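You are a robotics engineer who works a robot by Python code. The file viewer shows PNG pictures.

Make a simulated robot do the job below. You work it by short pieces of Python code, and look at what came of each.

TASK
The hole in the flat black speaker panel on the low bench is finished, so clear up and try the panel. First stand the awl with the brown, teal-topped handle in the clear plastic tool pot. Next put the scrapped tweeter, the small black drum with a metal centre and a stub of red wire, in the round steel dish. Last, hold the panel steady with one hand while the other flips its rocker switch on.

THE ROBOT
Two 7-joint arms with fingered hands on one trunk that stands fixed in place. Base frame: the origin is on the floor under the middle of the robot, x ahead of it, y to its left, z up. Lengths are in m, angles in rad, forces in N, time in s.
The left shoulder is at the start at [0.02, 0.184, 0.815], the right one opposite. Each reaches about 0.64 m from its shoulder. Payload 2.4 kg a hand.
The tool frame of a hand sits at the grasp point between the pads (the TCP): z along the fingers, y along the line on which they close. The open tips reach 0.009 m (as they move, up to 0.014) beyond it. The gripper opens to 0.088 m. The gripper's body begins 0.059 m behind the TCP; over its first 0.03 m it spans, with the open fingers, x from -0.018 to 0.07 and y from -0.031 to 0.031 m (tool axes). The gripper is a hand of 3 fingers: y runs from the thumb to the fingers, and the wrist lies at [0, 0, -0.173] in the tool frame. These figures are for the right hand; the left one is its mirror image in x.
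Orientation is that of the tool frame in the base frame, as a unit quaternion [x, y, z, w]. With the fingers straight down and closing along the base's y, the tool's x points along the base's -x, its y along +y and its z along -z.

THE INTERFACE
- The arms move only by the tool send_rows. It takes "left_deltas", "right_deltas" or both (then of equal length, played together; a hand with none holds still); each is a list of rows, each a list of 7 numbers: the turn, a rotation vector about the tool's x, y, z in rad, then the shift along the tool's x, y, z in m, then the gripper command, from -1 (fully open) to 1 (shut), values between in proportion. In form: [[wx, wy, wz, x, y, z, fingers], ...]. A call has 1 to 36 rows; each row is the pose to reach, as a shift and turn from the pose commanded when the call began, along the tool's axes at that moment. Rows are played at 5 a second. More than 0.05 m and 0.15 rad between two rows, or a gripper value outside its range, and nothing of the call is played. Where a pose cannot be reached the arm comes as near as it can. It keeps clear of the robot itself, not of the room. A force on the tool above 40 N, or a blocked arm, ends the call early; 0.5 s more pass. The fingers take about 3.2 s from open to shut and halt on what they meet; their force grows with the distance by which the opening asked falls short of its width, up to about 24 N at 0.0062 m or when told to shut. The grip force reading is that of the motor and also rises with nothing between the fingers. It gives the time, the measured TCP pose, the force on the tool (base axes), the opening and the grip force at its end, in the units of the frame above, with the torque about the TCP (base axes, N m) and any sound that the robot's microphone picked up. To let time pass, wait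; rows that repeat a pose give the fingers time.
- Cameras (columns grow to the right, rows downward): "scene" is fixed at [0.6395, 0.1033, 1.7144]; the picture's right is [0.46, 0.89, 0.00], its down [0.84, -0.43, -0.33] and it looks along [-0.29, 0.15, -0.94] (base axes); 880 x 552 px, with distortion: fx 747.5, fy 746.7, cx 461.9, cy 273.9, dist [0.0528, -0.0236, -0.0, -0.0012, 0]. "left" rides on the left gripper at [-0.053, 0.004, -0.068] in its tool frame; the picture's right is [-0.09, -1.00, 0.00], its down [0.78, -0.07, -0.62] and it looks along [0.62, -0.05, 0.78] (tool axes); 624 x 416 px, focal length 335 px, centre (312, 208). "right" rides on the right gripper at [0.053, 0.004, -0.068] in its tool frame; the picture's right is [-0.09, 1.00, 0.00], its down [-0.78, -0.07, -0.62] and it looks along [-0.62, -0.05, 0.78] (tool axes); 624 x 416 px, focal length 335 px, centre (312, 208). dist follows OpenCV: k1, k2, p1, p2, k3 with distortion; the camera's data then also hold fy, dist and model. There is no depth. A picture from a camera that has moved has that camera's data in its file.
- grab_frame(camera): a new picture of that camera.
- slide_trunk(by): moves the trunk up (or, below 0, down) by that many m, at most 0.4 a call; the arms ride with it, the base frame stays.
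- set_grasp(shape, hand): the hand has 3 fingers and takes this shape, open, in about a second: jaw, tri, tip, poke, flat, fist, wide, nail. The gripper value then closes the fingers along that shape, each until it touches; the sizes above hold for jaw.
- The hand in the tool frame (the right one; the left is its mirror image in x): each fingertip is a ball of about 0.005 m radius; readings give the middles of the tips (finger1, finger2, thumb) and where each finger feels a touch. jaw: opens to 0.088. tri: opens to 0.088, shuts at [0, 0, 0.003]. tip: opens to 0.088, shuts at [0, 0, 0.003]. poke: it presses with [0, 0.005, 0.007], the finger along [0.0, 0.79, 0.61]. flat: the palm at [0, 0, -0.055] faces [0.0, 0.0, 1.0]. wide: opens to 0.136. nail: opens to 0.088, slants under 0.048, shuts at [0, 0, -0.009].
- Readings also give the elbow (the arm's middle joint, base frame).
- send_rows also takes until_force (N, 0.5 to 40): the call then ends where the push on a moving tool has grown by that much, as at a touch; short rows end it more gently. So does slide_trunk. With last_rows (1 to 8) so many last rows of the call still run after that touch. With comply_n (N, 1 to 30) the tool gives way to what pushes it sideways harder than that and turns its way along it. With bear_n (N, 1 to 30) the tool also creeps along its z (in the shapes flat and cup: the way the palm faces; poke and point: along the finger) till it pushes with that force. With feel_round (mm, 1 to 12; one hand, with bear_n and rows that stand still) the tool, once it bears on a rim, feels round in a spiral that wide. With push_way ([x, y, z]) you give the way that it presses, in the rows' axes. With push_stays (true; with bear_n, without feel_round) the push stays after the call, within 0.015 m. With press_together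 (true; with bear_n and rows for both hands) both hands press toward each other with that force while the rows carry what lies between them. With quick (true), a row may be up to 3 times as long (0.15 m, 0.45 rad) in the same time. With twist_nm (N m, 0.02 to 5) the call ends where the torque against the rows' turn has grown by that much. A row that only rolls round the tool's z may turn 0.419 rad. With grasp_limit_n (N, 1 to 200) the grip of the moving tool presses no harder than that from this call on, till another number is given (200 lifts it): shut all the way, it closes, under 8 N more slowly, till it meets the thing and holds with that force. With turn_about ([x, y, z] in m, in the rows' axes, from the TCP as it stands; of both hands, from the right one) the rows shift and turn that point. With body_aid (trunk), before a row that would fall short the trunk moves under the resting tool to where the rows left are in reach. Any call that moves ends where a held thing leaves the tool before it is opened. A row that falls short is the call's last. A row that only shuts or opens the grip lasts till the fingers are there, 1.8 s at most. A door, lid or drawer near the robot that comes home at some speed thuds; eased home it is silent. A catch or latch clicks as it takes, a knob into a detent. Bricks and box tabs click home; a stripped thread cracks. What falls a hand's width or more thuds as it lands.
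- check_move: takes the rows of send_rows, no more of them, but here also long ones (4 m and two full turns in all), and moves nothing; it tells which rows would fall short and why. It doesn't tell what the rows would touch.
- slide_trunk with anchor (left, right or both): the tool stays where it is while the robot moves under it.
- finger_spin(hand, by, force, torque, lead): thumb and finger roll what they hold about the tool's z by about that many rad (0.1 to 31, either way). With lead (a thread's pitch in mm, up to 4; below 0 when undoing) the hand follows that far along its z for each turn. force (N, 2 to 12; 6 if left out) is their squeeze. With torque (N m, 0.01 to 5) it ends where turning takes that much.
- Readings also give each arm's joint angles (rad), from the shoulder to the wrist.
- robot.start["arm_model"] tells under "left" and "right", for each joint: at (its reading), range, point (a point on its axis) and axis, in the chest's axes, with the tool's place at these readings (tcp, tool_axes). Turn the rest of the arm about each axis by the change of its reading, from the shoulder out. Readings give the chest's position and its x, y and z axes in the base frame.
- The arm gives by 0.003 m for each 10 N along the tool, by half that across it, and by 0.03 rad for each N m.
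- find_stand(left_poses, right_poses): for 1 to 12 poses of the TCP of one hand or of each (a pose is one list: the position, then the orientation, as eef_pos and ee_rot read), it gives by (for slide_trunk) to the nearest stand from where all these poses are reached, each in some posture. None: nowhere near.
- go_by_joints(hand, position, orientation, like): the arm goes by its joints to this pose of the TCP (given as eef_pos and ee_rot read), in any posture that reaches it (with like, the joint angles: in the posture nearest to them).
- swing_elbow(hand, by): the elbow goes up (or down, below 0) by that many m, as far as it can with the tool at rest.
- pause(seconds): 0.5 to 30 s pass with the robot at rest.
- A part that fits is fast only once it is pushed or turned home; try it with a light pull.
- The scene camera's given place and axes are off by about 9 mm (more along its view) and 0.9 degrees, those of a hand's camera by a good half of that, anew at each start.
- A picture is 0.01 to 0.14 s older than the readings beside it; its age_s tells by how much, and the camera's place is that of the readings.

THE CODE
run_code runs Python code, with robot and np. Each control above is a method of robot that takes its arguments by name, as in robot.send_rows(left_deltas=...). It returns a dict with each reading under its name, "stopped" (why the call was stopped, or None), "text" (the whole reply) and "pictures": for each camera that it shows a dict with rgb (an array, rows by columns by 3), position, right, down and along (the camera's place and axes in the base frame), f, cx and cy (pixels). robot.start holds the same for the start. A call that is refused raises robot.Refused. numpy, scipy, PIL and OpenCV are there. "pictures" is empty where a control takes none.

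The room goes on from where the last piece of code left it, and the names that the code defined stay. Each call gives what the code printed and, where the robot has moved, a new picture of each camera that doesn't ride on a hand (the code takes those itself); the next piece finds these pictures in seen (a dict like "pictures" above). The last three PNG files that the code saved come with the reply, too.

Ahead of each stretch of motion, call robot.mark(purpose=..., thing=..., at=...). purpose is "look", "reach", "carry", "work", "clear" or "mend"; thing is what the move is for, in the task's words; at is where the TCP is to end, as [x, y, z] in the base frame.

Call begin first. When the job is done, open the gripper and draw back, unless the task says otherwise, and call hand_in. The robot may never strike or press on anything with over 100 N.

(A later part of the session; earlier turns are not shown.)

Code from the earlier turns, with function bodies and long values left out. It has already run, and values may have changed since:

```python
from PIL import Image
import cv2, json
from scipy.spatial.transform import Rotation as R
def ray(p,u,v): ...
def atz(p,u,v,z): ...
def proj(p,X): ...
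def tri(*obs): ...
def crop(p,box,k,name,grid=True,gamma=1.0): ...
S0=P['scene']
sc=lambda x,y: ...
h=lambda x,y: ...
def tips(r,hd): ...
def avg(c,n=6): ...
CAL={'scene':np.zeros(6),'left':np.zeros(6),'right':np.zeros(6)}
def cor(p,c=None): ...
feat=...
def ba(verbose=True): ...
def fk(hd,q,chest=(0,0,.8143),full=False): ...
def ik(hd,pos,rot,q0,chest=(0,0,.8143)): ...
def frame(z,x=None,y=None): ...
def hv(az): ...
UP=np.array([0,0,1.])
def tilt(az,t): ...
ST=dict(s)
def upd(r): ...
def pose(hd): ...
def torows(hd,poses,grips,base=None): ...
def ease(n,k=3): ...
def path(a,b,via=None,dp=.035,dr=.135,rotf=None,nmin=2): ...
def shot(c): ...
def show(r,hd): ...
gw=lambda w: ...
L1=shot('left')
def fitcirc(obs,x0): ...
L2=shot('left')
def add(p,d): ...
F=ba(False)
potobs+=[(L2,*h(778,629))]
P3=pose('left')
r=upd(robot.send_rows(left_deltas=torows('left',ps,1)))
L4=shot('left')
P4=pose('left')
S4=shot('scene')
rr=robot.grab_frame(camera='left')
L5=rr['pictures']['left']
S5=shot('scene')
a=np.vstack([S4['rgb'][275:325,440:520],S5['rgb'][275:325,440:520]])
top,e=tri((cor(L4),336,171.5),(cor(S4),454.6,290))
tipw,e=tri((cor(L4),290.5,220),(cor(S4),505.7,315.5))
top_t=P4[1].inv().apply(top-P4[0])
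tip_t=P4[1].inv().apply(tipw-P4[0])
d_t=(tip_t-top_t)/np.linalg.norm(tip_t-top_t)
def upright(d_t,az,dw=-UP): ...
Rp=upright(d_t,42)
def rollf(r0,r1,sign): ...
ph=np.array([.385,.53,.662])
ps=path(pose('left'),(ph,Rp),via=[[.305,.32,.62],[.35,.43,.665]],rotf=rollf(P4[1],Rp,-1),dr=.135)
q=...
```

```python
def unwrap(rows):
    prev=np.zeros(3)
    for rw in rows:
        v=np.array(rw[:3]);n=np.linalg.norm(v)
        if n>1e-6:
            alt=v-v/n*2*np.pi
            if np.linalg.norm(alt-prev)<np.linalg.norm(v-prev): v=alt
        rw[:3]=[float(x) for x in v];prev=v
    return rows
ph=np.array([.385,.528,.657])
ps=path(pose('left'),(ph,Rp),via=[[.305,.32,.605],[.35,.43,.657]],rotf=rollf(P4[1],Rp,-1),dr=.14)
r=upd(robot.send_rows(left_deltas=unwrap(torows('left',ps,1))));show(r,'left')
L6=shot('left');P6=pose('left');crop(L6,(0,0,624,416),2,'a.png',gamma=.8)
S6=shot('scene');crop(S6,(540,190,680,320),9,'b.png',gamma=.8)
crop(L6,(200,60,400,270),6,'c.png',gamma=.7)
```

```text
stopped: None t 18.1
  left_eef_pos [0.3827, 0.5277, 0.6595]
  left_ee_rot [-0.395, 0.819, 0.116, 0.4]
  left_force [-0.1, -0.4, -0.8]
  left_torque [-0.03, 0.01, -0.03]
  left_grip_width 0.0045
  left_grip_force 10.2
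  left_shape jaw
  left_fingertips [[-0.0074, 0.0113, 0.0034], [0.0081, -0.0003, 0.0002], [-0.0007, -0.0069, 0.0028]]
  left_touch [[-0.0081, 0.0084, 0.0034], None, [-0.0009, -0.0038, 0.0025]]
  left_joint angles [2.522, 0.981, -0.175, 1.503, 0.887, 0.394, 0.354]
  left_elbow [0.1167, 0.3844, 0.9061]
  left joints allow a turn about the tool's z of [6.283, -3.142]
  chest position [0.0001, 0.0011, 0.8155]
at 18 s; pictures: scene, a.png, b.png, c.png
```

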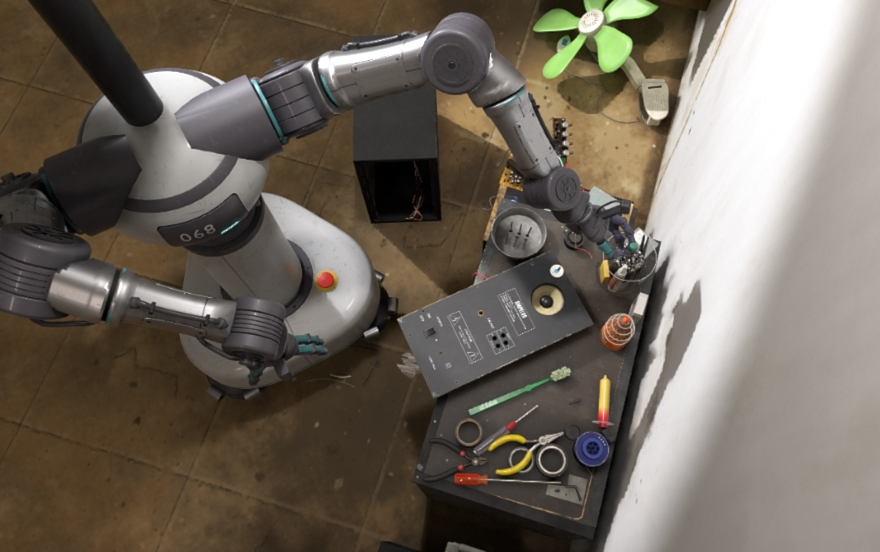

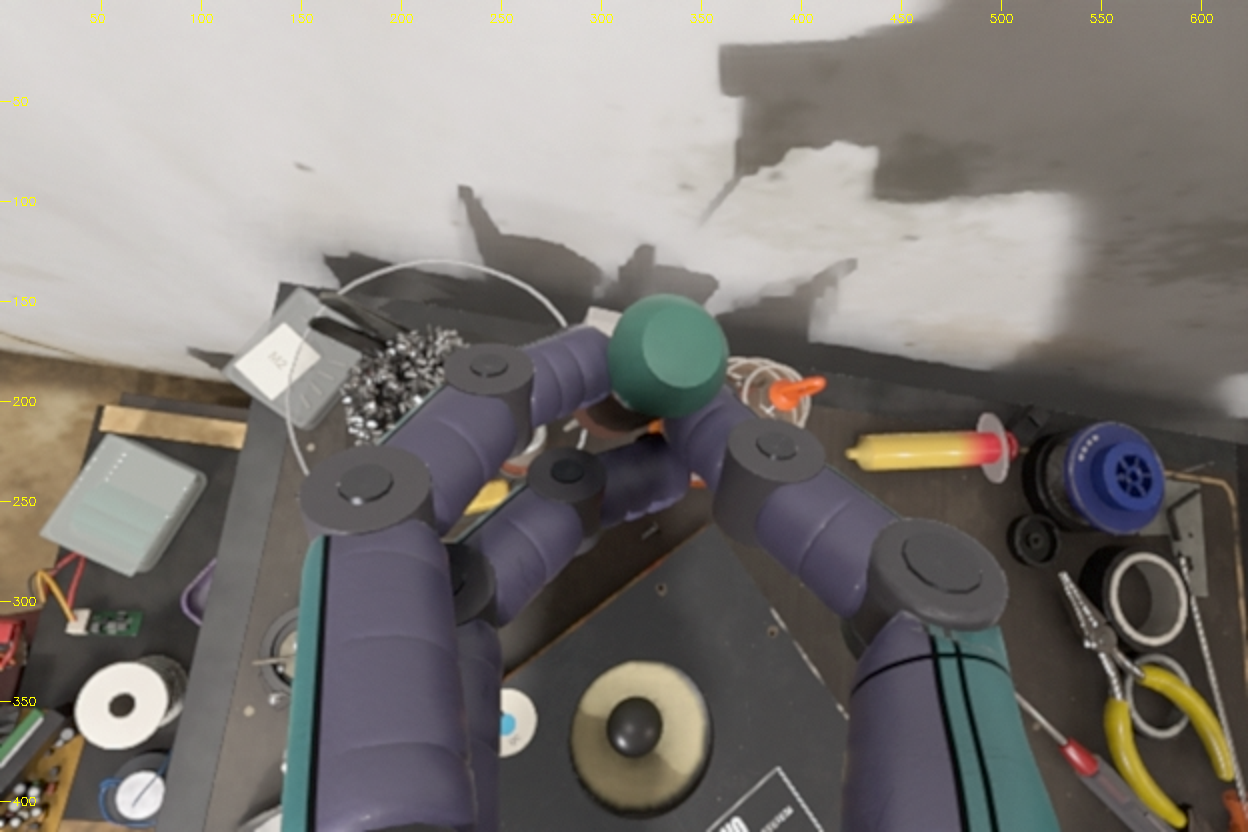

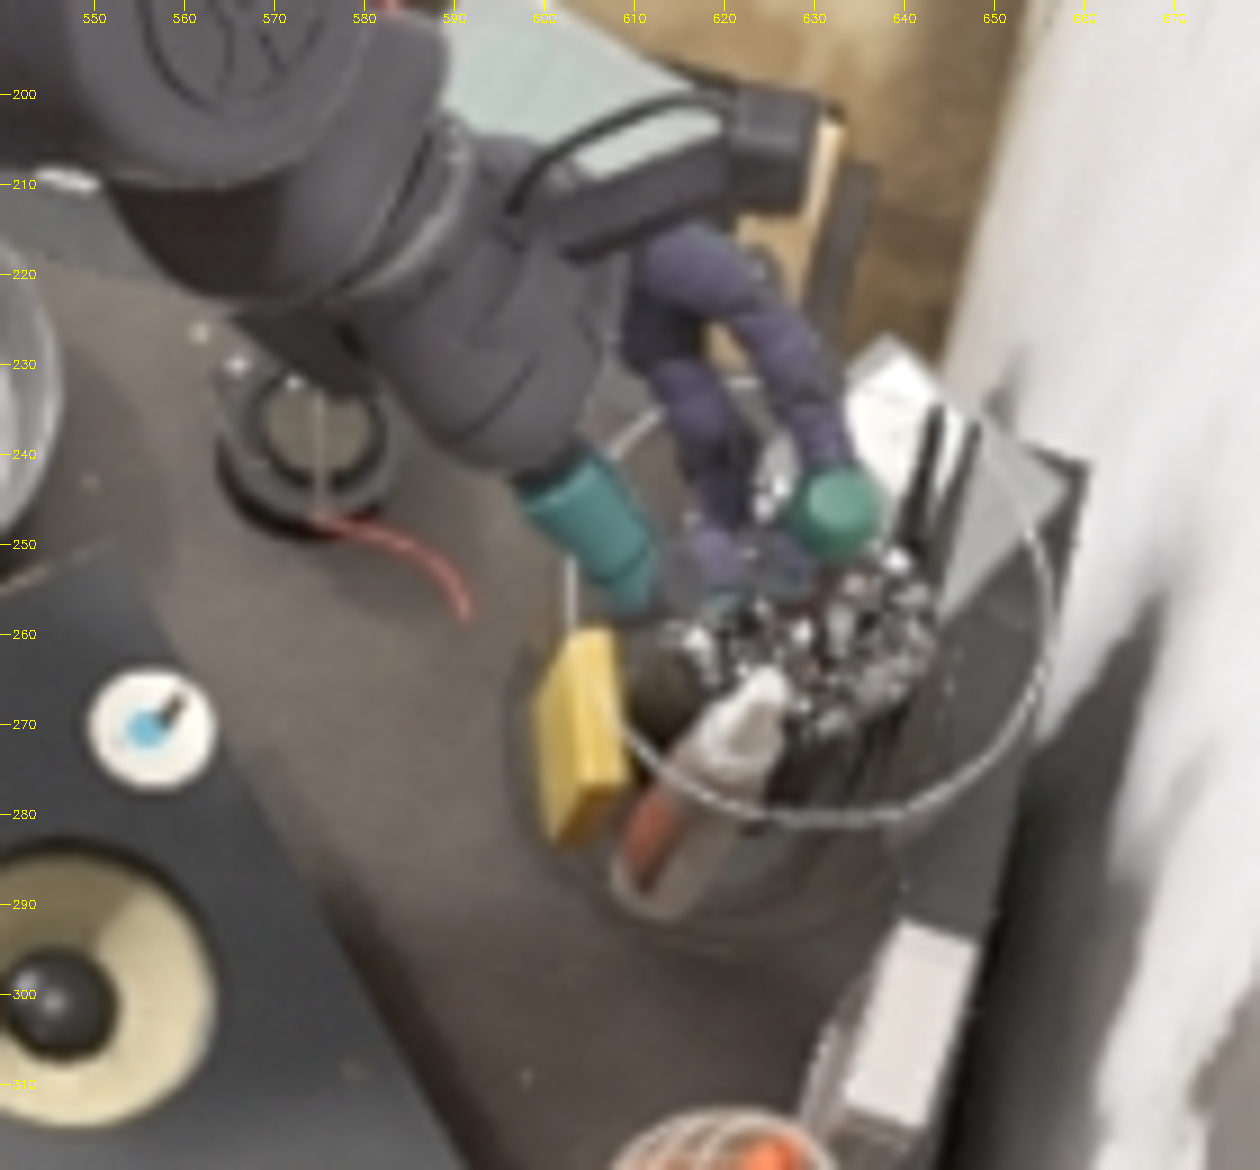

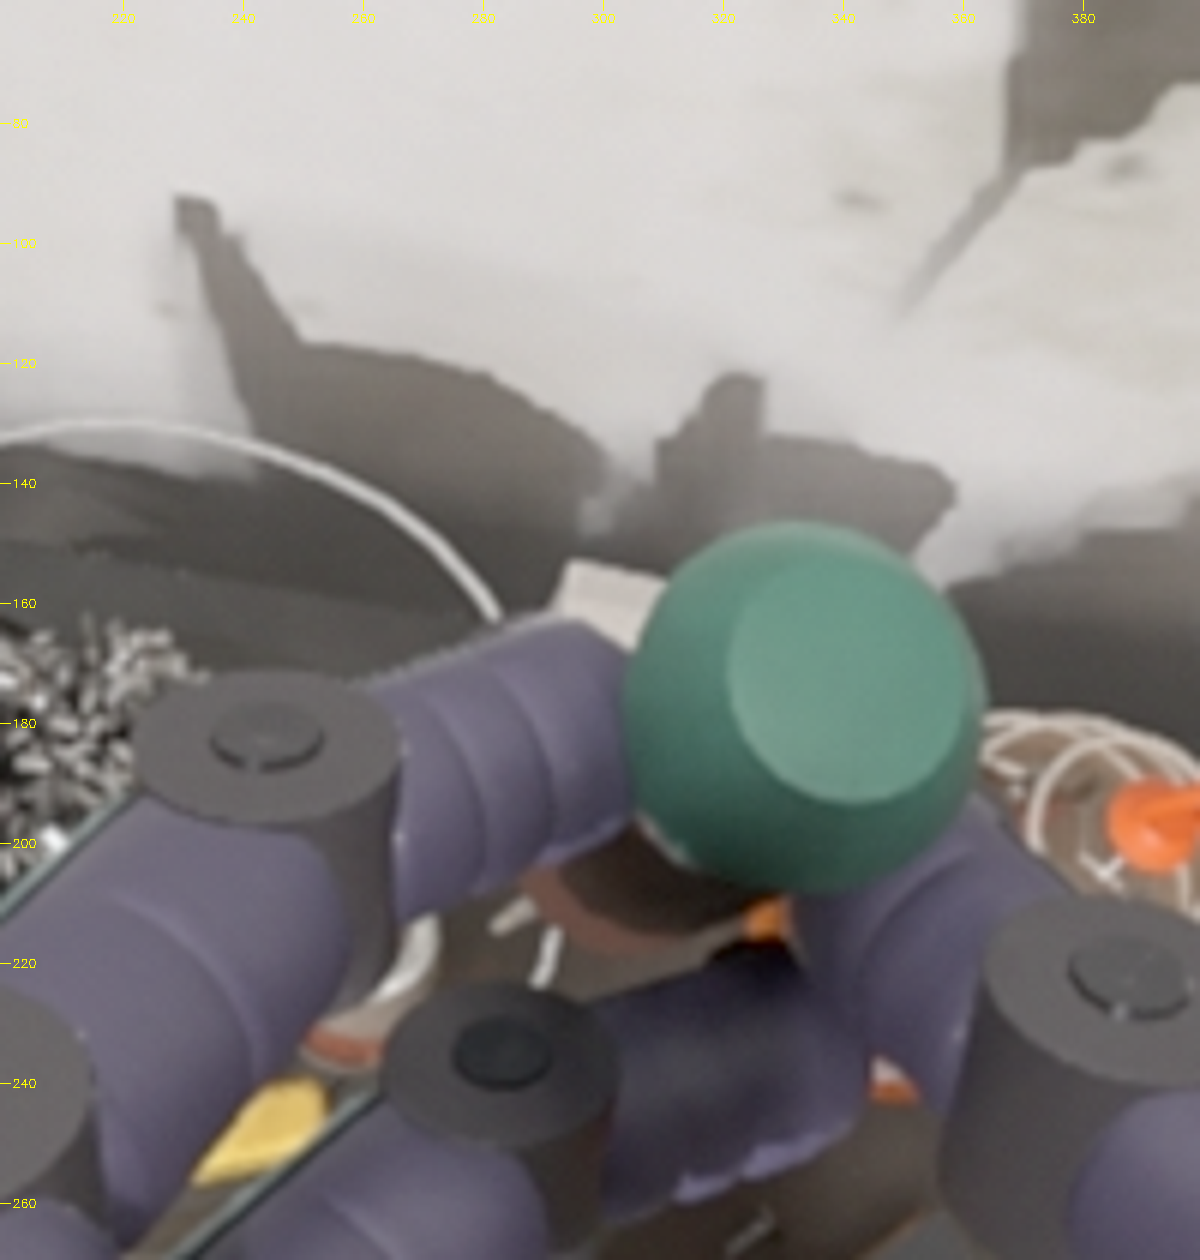

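```python
add(L6,dict(lb3=h(779,769),dot1=h(249,711)))
add(L6,dict(twz2=h(321,297),twz1=h(312,324)))
print([ (n,proj(cor(L6),F[n]),feat[n][-1][1:]) for n in ['lb3','dot1','twz1','twz2']])
F=ba(False);print(CAL);Sc=cor(S0);L6c=cor(L6)
po=potobs[:-1]+[(L6,220,130.5),(L6,260,141.5),(L6,282,161.5),(L6,290,221),(L6,*h(288,405)),(L6,*h(307,472)),(L6,*h(350,287))]
pc,e=fitcirc(po,[.365,.584,.52,.045]);print(pc,e)
for n in ['glue','twz1','twz2','wool','yb1','yb2','dot1','dot3','lb3']: print(n,F[n])
top6,e=tri((L6c,340.5,173),(cor(S6),633,245.5));print('top',top6,e,P6[1].inv().apply(top6-P6[0]))
o,dd=ray(L6c,340.5,173);d4=np.linalg.norm(top-cor(L4)['position']);top6=o+dd*d4*41/40;print(top6,P6[1].inv().apply(top6-P6[0]))
o,dd=ray(L6c,281.5,214.5)
from scipy.optimize import brentq
k=brentq(lambda k:np.linalg.norm(o+dd*k-top6)-.0955,.09,.3);tip6=o+dd*k
print('tip',tip6,proj(cor(S6),tip6))
top_t=P6[1].inv().apply(top6-P6[0]);tip_t=P6[1].inv().apply(tip6-P6[0]);d_t=(tip_t-top_t)/np.linalg.norm(tip_t-top_t);print(top_t,tip_t,d_t)
def ortho(p,z,x0,x1,y0,y1,res=.0002,gamma=.6):
    xs=np.arange(x0,x1,res);ys=np.arange(y1,y0,-res);X,Y=np.meshgrid(xs,ys)
    uv=proj(p,np.stack([X.ravel(),Y.ravel(),np.full(X.size,z)],1))
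    a=cv2.remap(p['rgb'],uv[0].reshape(X.shape).astype('f'),uv[1].reshape(X.shape).astype('f'),cv2.INTER_CUBIC)
    a=(255*(a/255.)**gamma).astype(np.uint8)
    for x in np.arange(np.ceil(x0*100)/100,x1,.01):
        for y in np.arange(np.ceil(y0*100)/100,y1,.01): cv2.circle(a,(int((x-x0)/res),int((y1-y)/res)),1,(0,255,255),-1)
        cv2.putText(a,'%.2f'%x,(int((x-x0)/res)-14,12),0,.4,(255,255,0),1)
    for y in np.arange(np.ceil(y0*100)/100,y1,.01): cv2.putText(a,'%.2f'%y,(0,int((y1-y)/res)+4),0,.4,(255,255,0),1)
    return a
bx=(.31,.43,.51,.63)
Image.fromarray(np.vstack([np.hstack([ortho(Sc,.52,*bx),ortho(L6c,.52,*bx)]),np.hstack([ortho(Sc,.447,*bx,gamma=.45),ortho(cor(L1),.447,*bx,gamma=.45)])])).save('a.png')
crop(L6,(130,120,300,270),8,'b.png',gamma=.55)
crop(L2,(370,215,490,345),9,'c.png',gamma=.9)
```

```text
[('lb3', array([387.078 , 381.8925]), (389.25, 384.25)), ('dot1', array([123.9264, 356.1709]), (124.25, 355.25)), ('twz1', array([154.5333, 161.525 ]), (155.75, 161.75)), ('twz2', array([161.2787, 148.9562]), (160.25, 148.25))]
{'scene': array([ 0.0124,  0.0012,  0.0107,  0.0106, -0.0021,  0.0081]), 'left': array([-0.0041, -0.0028, -0.0011, -0.0036, -0.003 , -0.0069]), 'right': array([ 0.0013,  0.0015,  0.0003,  0.0003, -0.0005, -0.005 ])}
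[0.3696 0.5712 0.5452 0.0442] [-0.0005  0.0007  0.0004 -0.0008 -0.0001  0.0004  0.0008 -0.001   0.0019  0.0003  0.      0.0001  0.0016 -0.0012 -0.0001 -0.0008 -0.0004  0.0002 -0.0003
 -0.0004 -0.0005 -0.0003]
glue [0.3836 0.55   0.5581]
twz1 [0.3525 0.6058 0.56  ]
twz2 [0.3591 0.61   0.5614]
wool [0.3638 0.5798 0.5182]
yb1 [0.3422 0.5531 0.4857]
yb2 [0.3708 0.5396 0.4858]
dot1 [0.2392 0.5324 0.4443]
dot3 [0.406  0.5077 0.4444]
lb3 [0.3888 0.3848 0.4787]
top [0.3886 0.5334 0.6756] [0.0001, 0.0001] [-0.0174 -0.0026 -0.0043]
[0.3885 0.5334 0.676 ] [-0.0176 -0.0026 -0.0047]
tip [0.3868 0.5394 0.5807] [622.8886 265.219 ]
[-0.0176 -0.0026 -0.0047] [0.0508 0.0146 0.0597] [0.7163 0.1799 0.6742]
at 18 s; pictures: a.png, b.png, c.png
```

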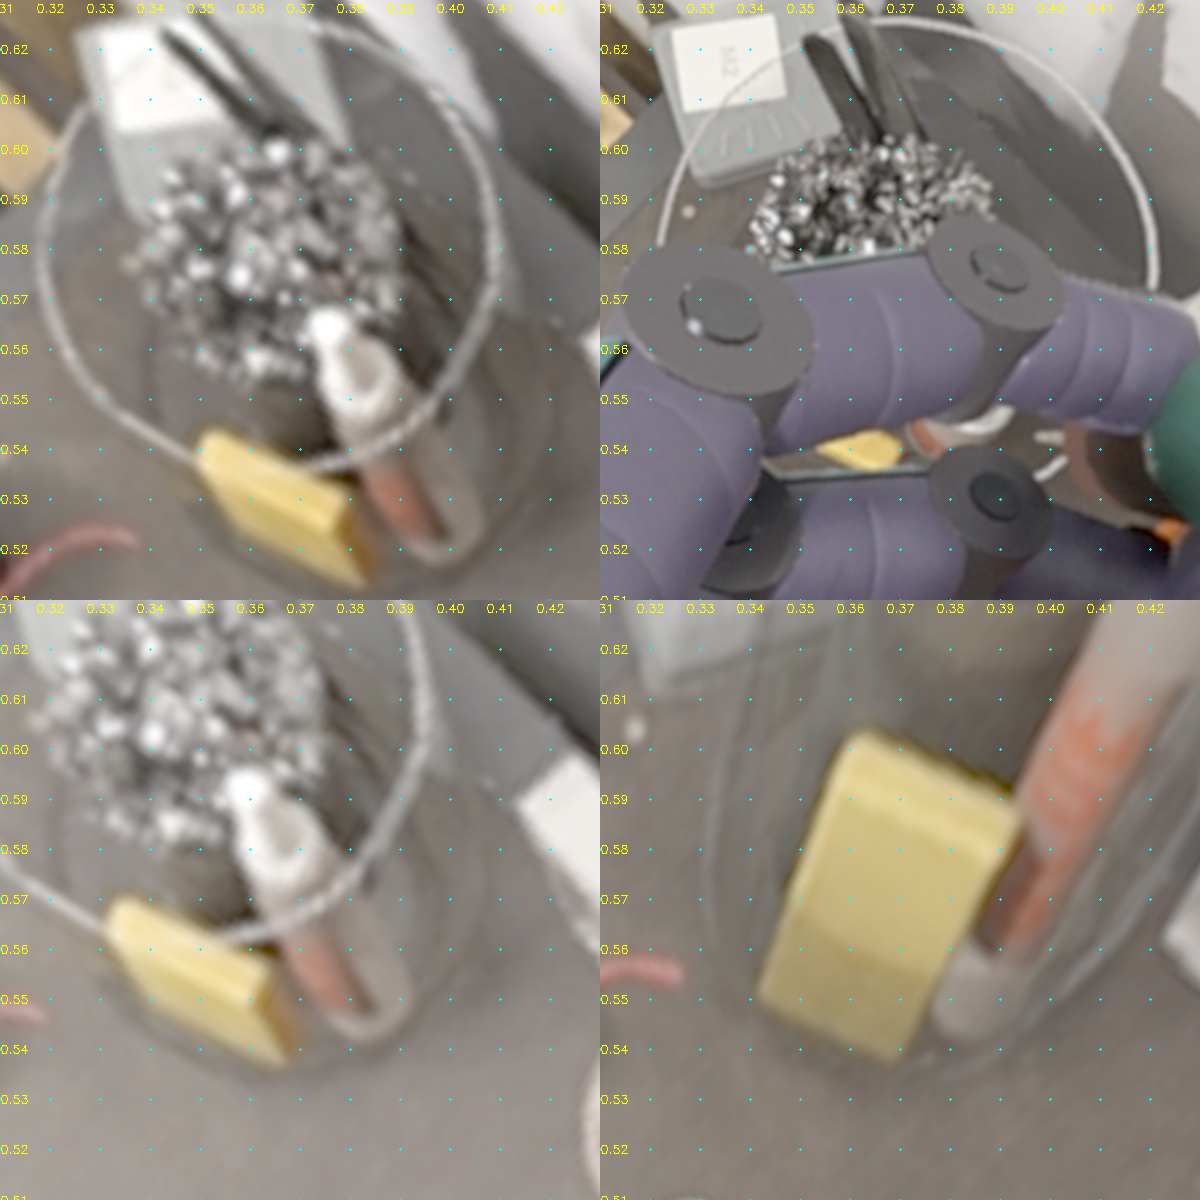

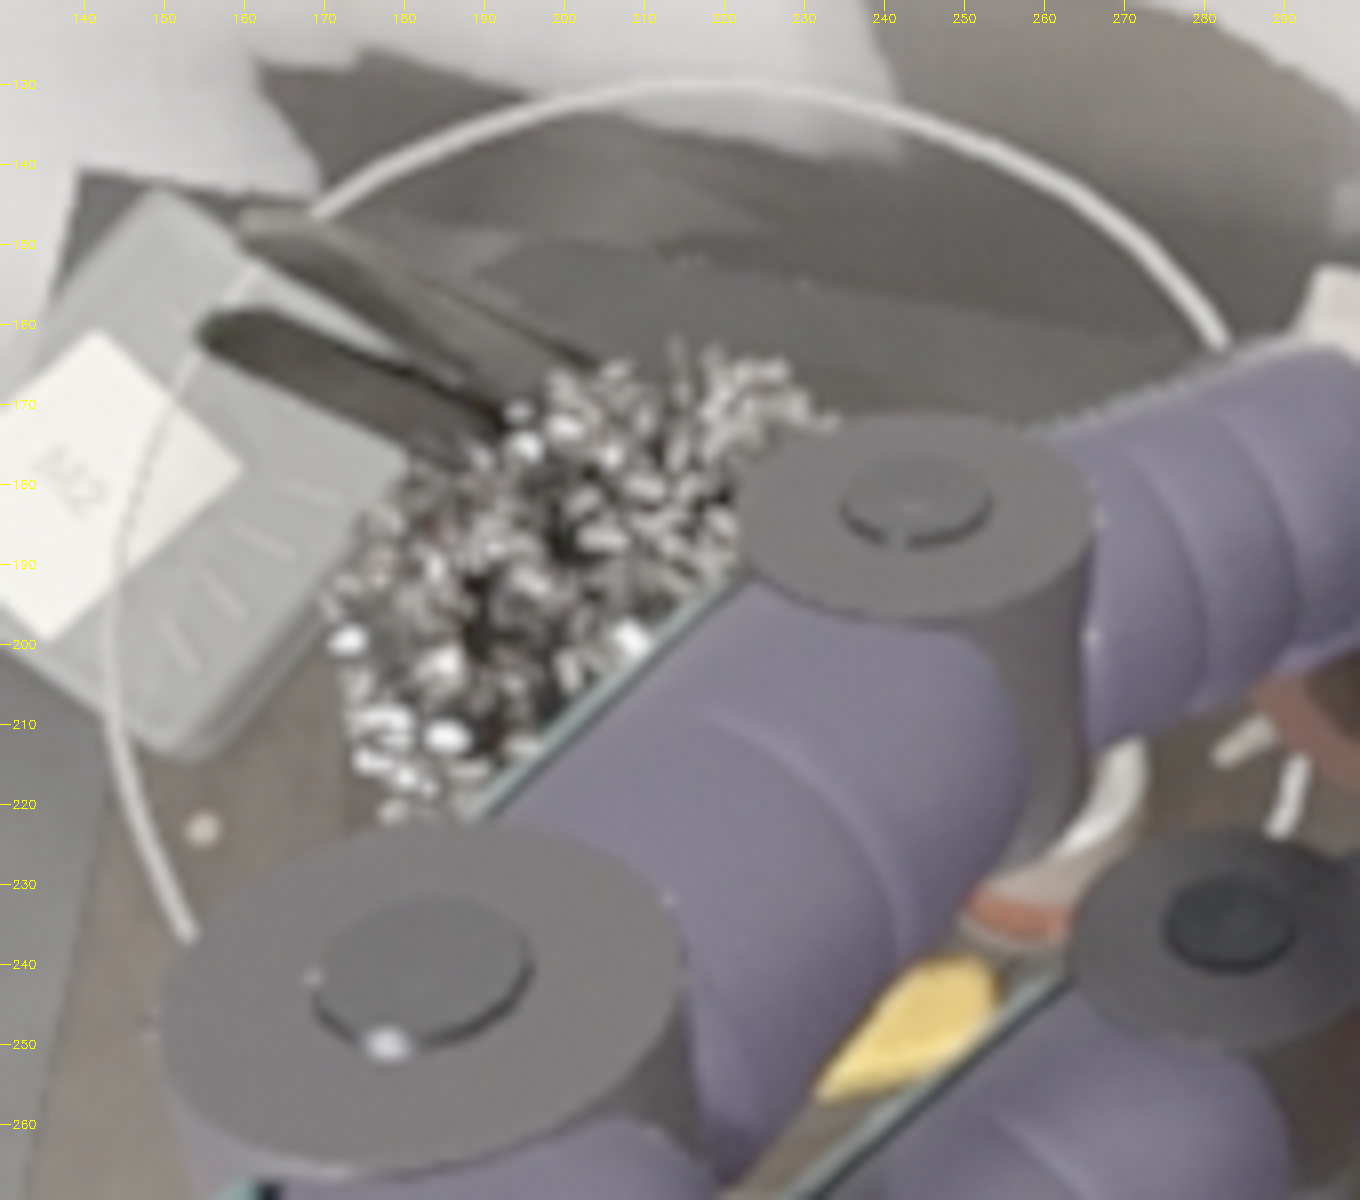

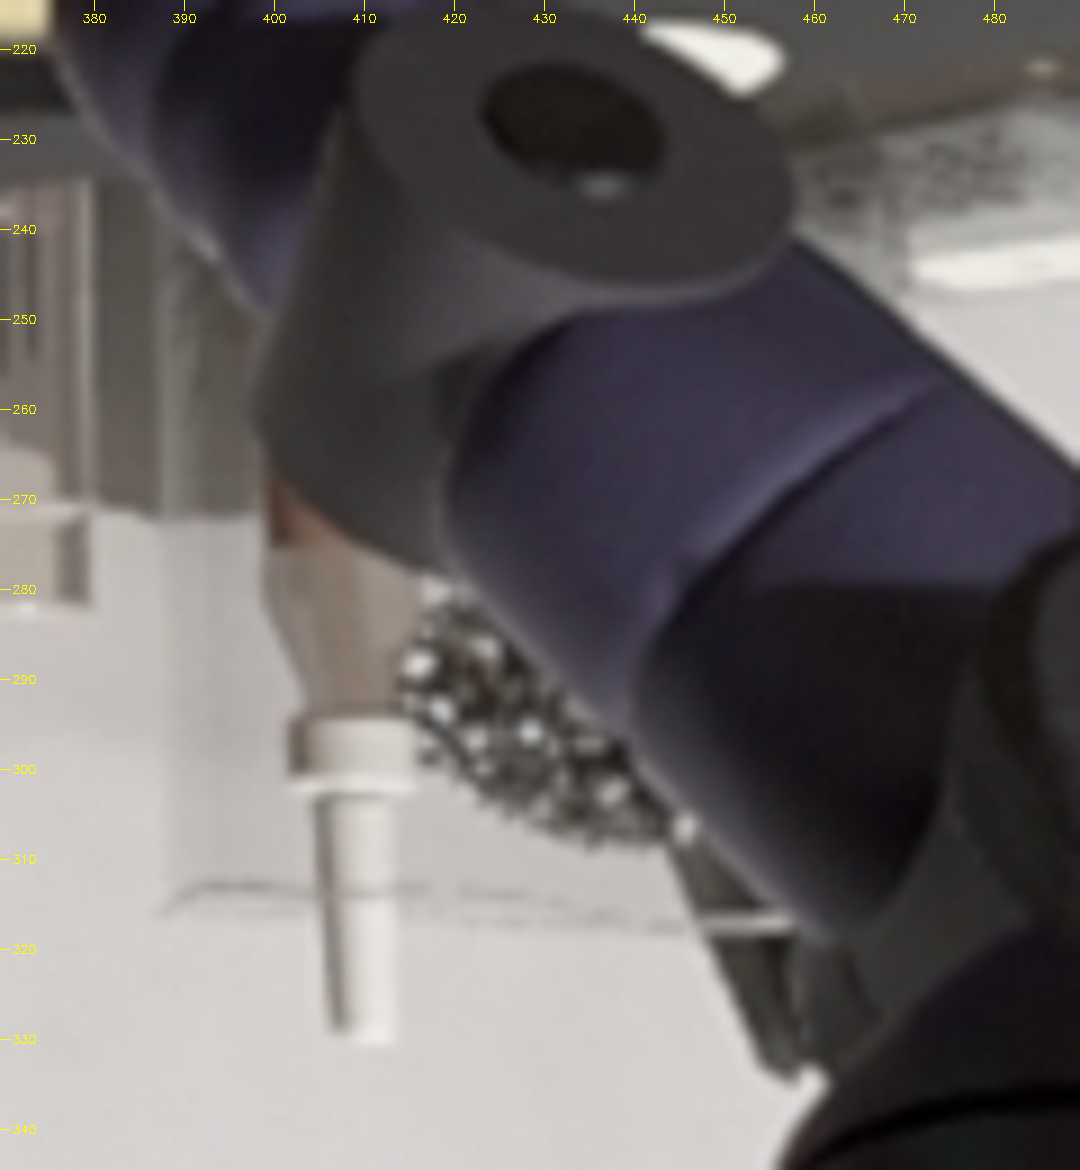

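```python
def toolpt(p,Pz,u,v,x):
    o,dd=ray(cor(p),u,v);o=Pz[1].inv().apply(o-Pz[0]);dd=Pz[1].inv().apply(dd);return o+dd*(x-o[0])/dd[0]
print([toolpt(L6,P6,*a) for a in [(244,183,-.014),(182,243,-.015),(388,224,-.0065),(470,281,-.0075),(283,236,.002)]])
print([toolpt(L2,P3 and (np.array([0.2831, 0.2904, 0.5251]),R.from_quat([0.886, 0.368, 0.26, -0.111])),*a) for a in [(202,185,-.014),(143,250,-.015),(433,230,-.0065),(517,297,-.0075)]])
def chain(pts,rs):
    o=[]
    for i in range(len(pts)-1):
        for t in np.linspace(0,1,6): o.append((np.array(pts[i])*(1-t)+np.array(pts[i+1])*t,rs[i]*(1-t)+rs[i+1]*t))
    return o
rs=[.0052,.0068,.008,.008]
def handm(op):
    H=chain([(-.008,.011+op,.003),(-.008,.021+op,-.004),(-.008,.028+op*.6,-.021),(-.008,.018,-.055)],rs)
    H+=chain([(.008,0+op*2,.001),(.008,.012+op*1.6,-.004),(.008,.023+op,-.02),(.008,.018,-.055)],rs)
    H+=chain([(0,-.007-op,.003),(0,-.016-op,-.005),(0,-.028-op*.6,-.021),(0,-.018,-.055)],[.0058,.0072,.0085,.0085])
    H+=chain([(0,-.013,-.073),(0,.013,-.073)],[.018,.018])+chain([(0,0,-.115),(0,0,-.173)],[.032,.04])
    return np.array([a for a,b in H]),np.array([b for a,b in H])
def segd(X,a,b):
    a=np.array(a);b=np.array(b);t=np.clip((X-a)@(b-a)/((b-a)@(b-a)),0,1);return np.linalg.norm(X-a-t[:,None]*(b-a),axis=1)
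def clr(p,ro,op):
    X,rr=handm(op);X=p+ro.apply(X)
    rim=np.hypot(np.linalg.norm(X[:,:2]-pc[:2],axis=1)-pc[3],np.maximum(X[:,2]-pc[2],0))-rr-.001
    noz=segd(X,F['glue']-UP*.002,F['glue']-UP*.1)-rr-.003
    tw=np.minimum(segd(X,F['twz1'],[.385,.585,.447]),segd(X,F['twz2'],[.385,.585,.447]))-rr-.004
    wool=np.linalg.norm(X-[.364,.58,.511],axis=1)-rr-.025
    return np.array([rim.min(),noz.min(),tw.min(),wool.min()])*1000
q0=np.array(ST['left_joint angles'])
for az in [30,42,55]:
  for ty in [.574,.58]:
    for zt in [.555,.562,.57]:
        tp=np.array([.3995,ty,zt]);dw=np.array([.3975,.572,zt-.095])-tp
        ro=upright(d_t,az,dw);p=tp-ro.apply(top_t)
        print(az,ty,zt,p,clr(p,ro,0).round(1),clr(p,ro,.006).round(1),round(np.linalg.norm(p-ro.apply([0,0,.173])-[.02,.184,.815]),3))
```

```text
[array([-0.014 ,  0.0203, -0.0066]), array([-0.015 ,  0.0281, -0.0286]), array([-0.0065, -0.0159, -0.0094]), array([-0.0075, -0.03  , -0.0273]), array([ 0.002 ,  0.0105, -0.0072])]
[array([-0.014 ,  0.0305, -0.0104]), array([-0.015 ,  0.0349, -0.032 ]), array([-0.0065, -0.0246, -0.012 ]), array([-0.0075, -0.0356, -0.0317])]
30 0.574 0.555 [0.3927 0.5679 0.539 ] [ 0.3  4.3  9.  -3.3] [-4.   7.1  5.5 -8.6] 0.445
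30 0.574 0.562 [0.3927 0.5679 0.546 ] [ 3.8  4.6 11.   2.9] [ 0.6  8.6  7.5 -2.1] 0.443
30 0.574 0.57 [0.3927 0.5679 0.554 ] [ 9.1  6.7 13.4 10.1] [ 5.9 10.2  9.9  5.6] 0.44
30 0.58 0.555 [0.3927 0.5729 0.5394] [ 3.6  1.7  4.  -4.2] [-0.9  4.2  0.4 -8.7] 0.453
30 0.58 0.562 [0.3927 0.5729 0.5464] [6.4 4.9 6.2 2.2] [ 3.1  8.   2.6 -2.2] 0.451
30 0.58 0.57 [0.3927 0.5729 0.5544] [10.3  8.5  8.4  9.5] [ 7.6 11.1  5.1  5.5] 0.448
42 0.574 0.555 [0.3941 0.5667 0.539 ] [-3.   5.6 14.8 -1.2] [-7.  11.2 10.5 -7.7] 0.44
42 0.574 0.562 [0.3941 0.5667 0.546 ] [ 1.2  5.6 16.7  4.7] [-1.6 11.2 12.5 -1.3] 0.437
42 0.574 0.57 [0.3941 0.5667 0.554 ] [ 7.2  5.6 18.8 11.5] [ 4.3 11.2 14.8  6.3] 0.435
42 0.58 0.555 [0.394  0.5717 0.5395] [-0.2  7.3  9.3 -2.5] [-4.4  9.2  5.9 -8.5] 0.447
42 0.58 0.562 [0.394  0.5717 0.5465] [ 3.5 10.1 11.3  3.7] [ 0.3 14.   7.9 -1.9] 0.444
42 0.58 0.57 [0.394  0.5717 0.5545] [ 8.5 10.1 13.6 10.8] [ 5.7 15.7 10.2  5.8] 0.442
55 0.574 0.555 [0.3958 0.5657 0.539 ] [-5.6  2.8 19.6  2.1] [-7.6  7.6 14.6 -4.9] 0.442
55 0.574 0.562 [0.3958 0.5657 0.546 ] [-0.8  2.8 21.6  7.2] [-3.4  7.6 16.6  1. ] 0.44
55 0.574 0.57 [0.3958 0.5657 0.554 ] [ 5.6  2.8 23.8 13.7] [ 3.   7.6 19.   8.1] 0.437
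55 0.58 0.555 [0.3958 0.5707 0.5396] [-3.5  7.4 15.   0.5] [-7.1 12.1 10.3 -6.4] 0.448
55 0.58 0.562 [0.3958 0.5707 0.5466] [ 0.9  7.4 17.   6. ] [-2.1 12.1 12.3 -0.1] 0.446
55 0.58 0.57 [0.3958 0.5707 0.5546] [ 6.7  7.4 19.4 12.8] [ 4.1 12.1 14.5  7.3] 0.443
at 18 s; pictures: none, as the robot has not moved
```

```python
tpf=np.array([.3997,.5775,.564]);dw=np.array([.398,.5725,.469])-tpf
Rf=upright(d_t,40,dw);pf=tpf-Rf.apply(top_t);print(pf)
robot.mark(purpose='carry',thing='awl',at=[float(v) for v in pf])
pm=pf+UP*.05
ps=path(pose('left'),(pm,Rf),via=[[pf[0]+.002,pf[1]-.003,.662],[pf[0],pf[1]+.002,.645]],dp=.016)
for p,ro in ps: print(p+ro.apply(tip_t))
r=upd(robot.send_rows(left_deltas=torows('left',ps,1)));show(r,'left')
L7=shot('left');P7=pose('left');crop(L7,(130,60,490,330),4,'a.png',gamma=.7)
S7=shot('scene');crop(S7,(570,190,690,310),10,'b.png',gamma=.8)
print(pm,P7[0]+P7[1].apply(top_t),P7[0]+P7[1].apply(tip_t))
```

```text
[0.3941 0.5699 0.5482]
[0.3886 0.5443 0.5809]
[0.3916 0.5529 0.5804]
[0.3949 0.5626 0.5775]
[0.3968 0.5692 0.5719]
[0.3978 0.573  0.5634]
[0.3981 0.5744 0.5518]
[0.3981 0.5741 0.5369]
[0.398  0.5732 0.5251]
[0.398  0.5725 0.5186]
stopped: None t 20.3
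  left_eef_pos [0.3947, 0.5707, 0.5974]
  left_ee_rot [-0.424, 0.822, 0.073, 0.375]
  left_force [-0.4, -0.4, 1.1]
  left_torque [-0.01, -0.01, 0.0]
  left_grip_width 0.004
  left_grip_force 9.7
  left_shape jaw
  left_fingertips [[-0.0079, 0.0103, 0.0032], [0.0081, -0.0003, 0.0002], [-0.0007, -0.0069, 0.0028]]
  left_touch [[-0.0069, 0.0082, 0.0031], None, [-0.0011, -0.0037, 0.0037]]
  left_joint angles [1.93, 0.749, -0.37, 1.014, 1.405, -0.185, 0.433]
  left_elbow [0.1884, 0.3551, 0.8533]
  left joints allow a turn about the tool's z of [5.585, -2.618]
  chest position [0.0001, 0.0011, 0.8155]
[0.3941 0.5699 0.5982] [0.4004 0.5783 0.6132] [0.3985 0.5734 0.5178]
at 20 s; pictures: scene, a.png, b.png
```

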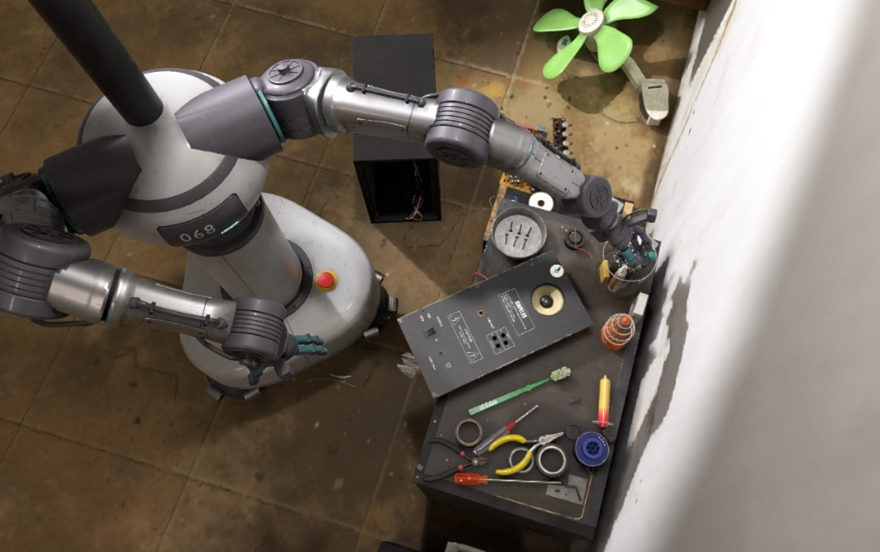

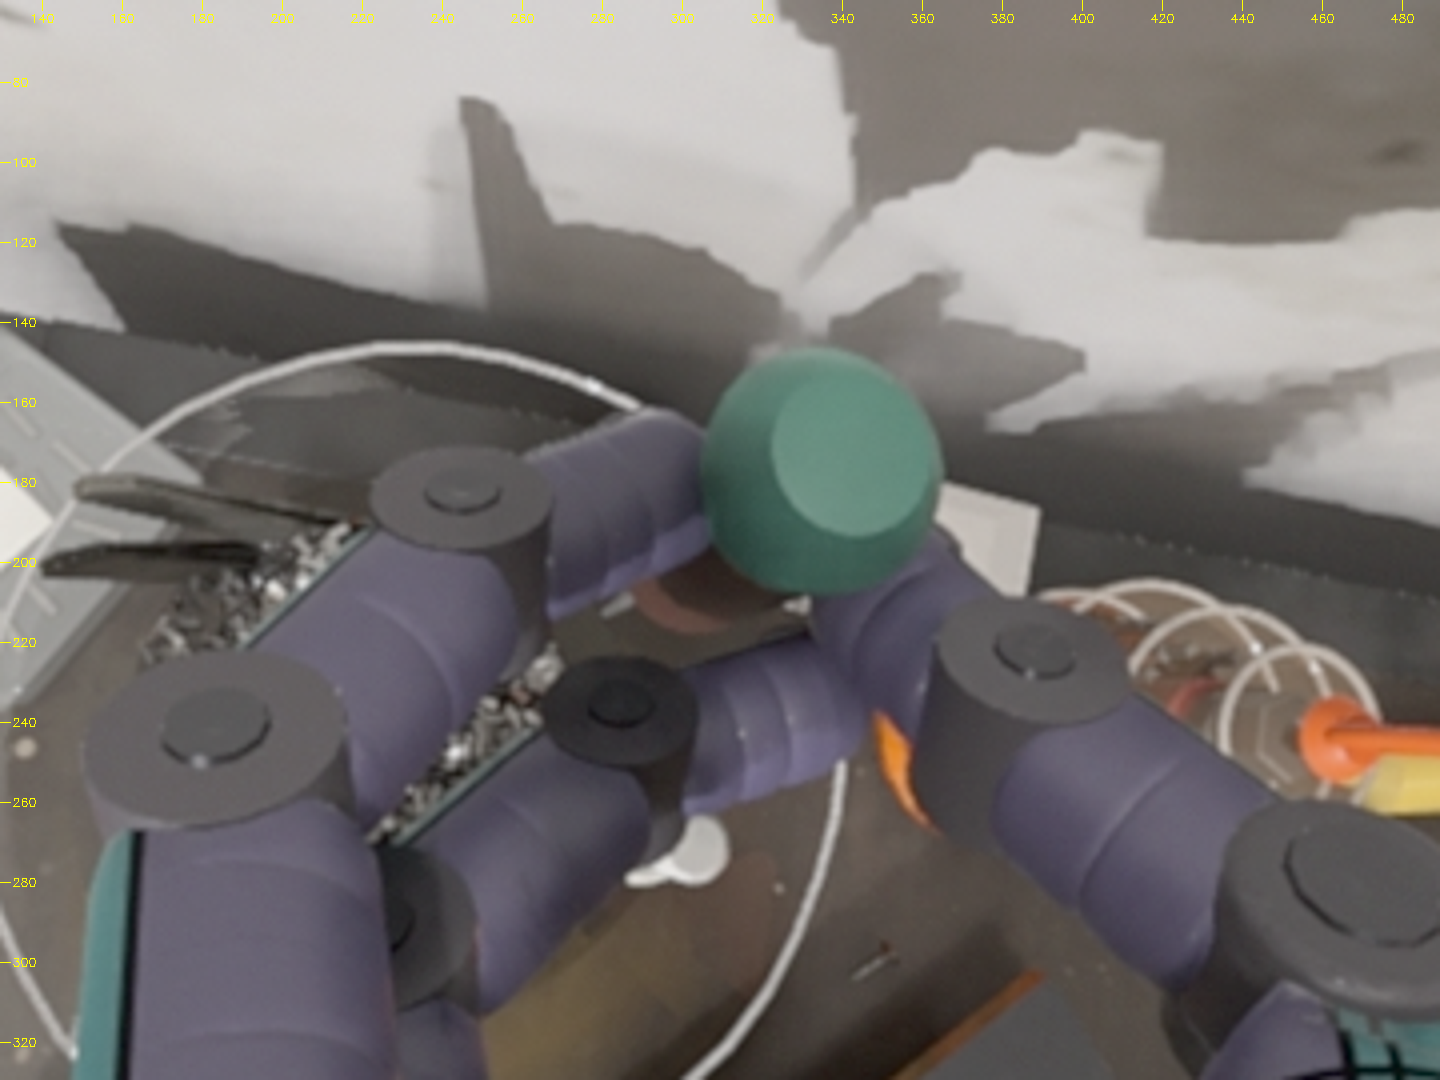

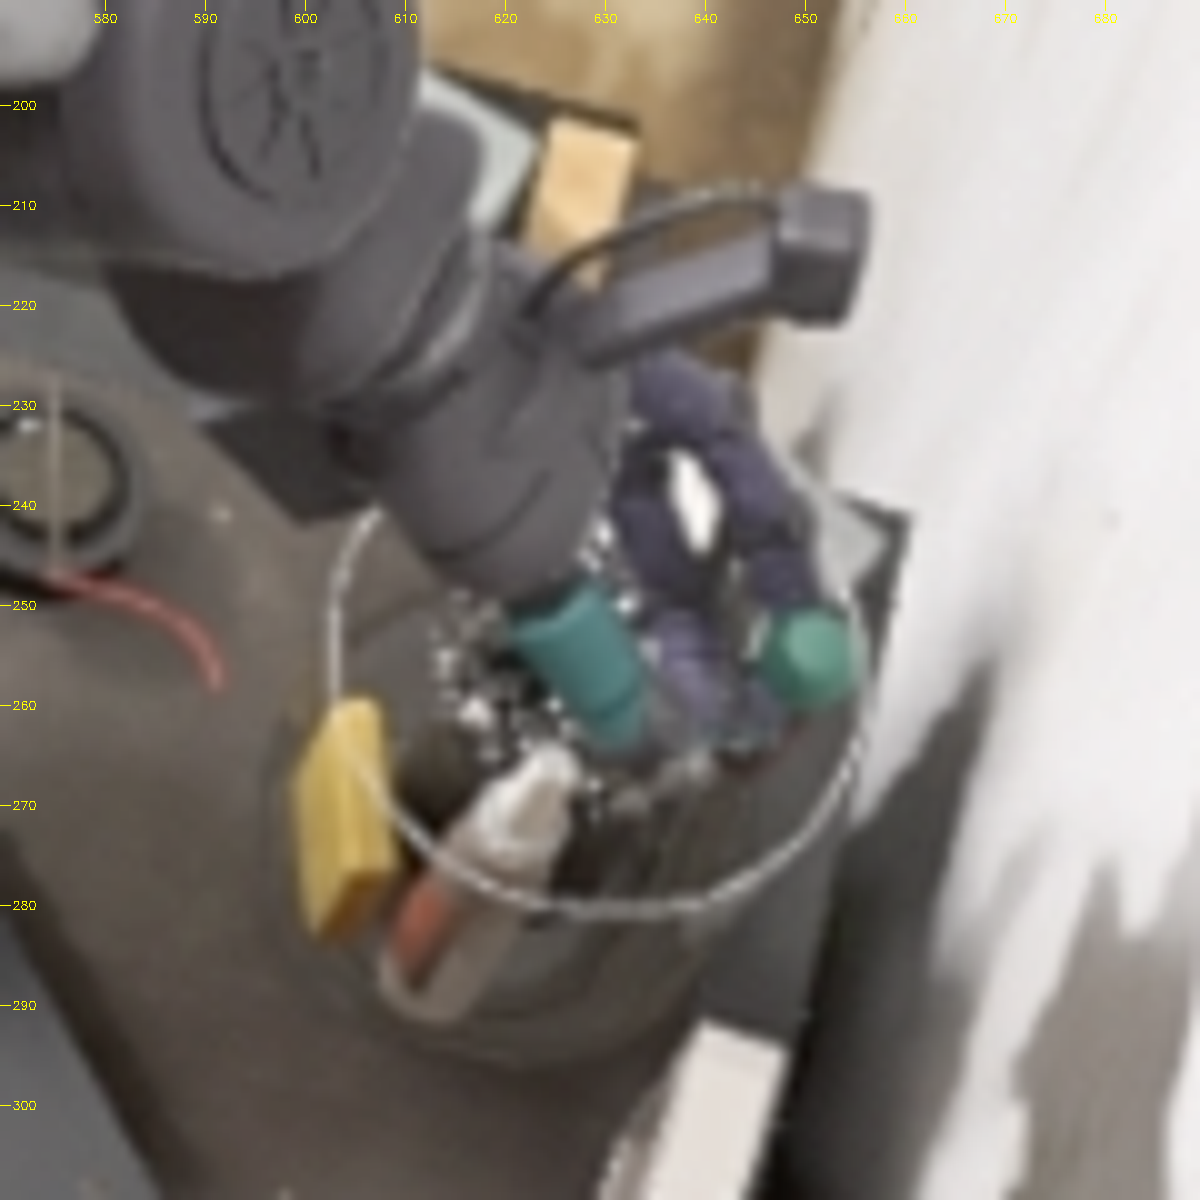

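```python
pf2=pf+np.array([-.0005,-.0005,-.001])
ps=path(pose('left'),(pf2,Rf),dp=.012)
r=upd(robot.send_rows(left_deltas=torows('left',ps,1),until_force=2.0));show(r,'left')
L8=shot('left');P8=pose('left');crop(L8,(70,60,490,400),3,'a.png',gamma=.7)
S8=shot('scene');crop(S8,(570,190,690,310),10,'b.png',gamma=.8)
print(pf2,P8[0]+P8[1].apply(top_t),P8[0]+P8[1].apply(tip_t),clr(*P8,0),clr(*P8,.007))
```

```text
stopped: None t 22.8
  left_eef_pos [0.3934, 0.57, 0.5477]
  left_ee_rot [-0.424, 0.822, 0.074, 0.374]
  left_force [0.0, 0.2, 0.0]
  left_torque [0.0, 0.01, -0.02]
  left_grip_width 0.004
  left_grip_force 10.4
  left_shape jaw
  left_fingertips [[-0.0079, 0.0103, 0.0032], [0.0081, -0.0003, 0.0002], [-0.0007, -0.0069, 0.0028]]
  left_touch [[-0.0072, 0.0088, 0.003], None, [-0.0007, -0.0033, 0.0043]]
  left_joint angles [1.677, 0.815, -0.124, 0.853, 1.503, -0.14, 0.278]
  left_elbow [0.1839, 0.3586, 0.8083]
  left joints allow a turn about the tool's z of [5.76, -2.618]
  chest position [0.0001, 0.0012, 0.8155]
[0.3936 0.5694 0.5472] [0.3991 0.5776 0.5634] [0.397  0.5728 0.4681] [ 4.2852  8.6012 12.5874  4.6737] [ 0.6636 13.4066  8.5016 -1.3401]
at 23 s; pictures: scene, a.png, b.png
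```

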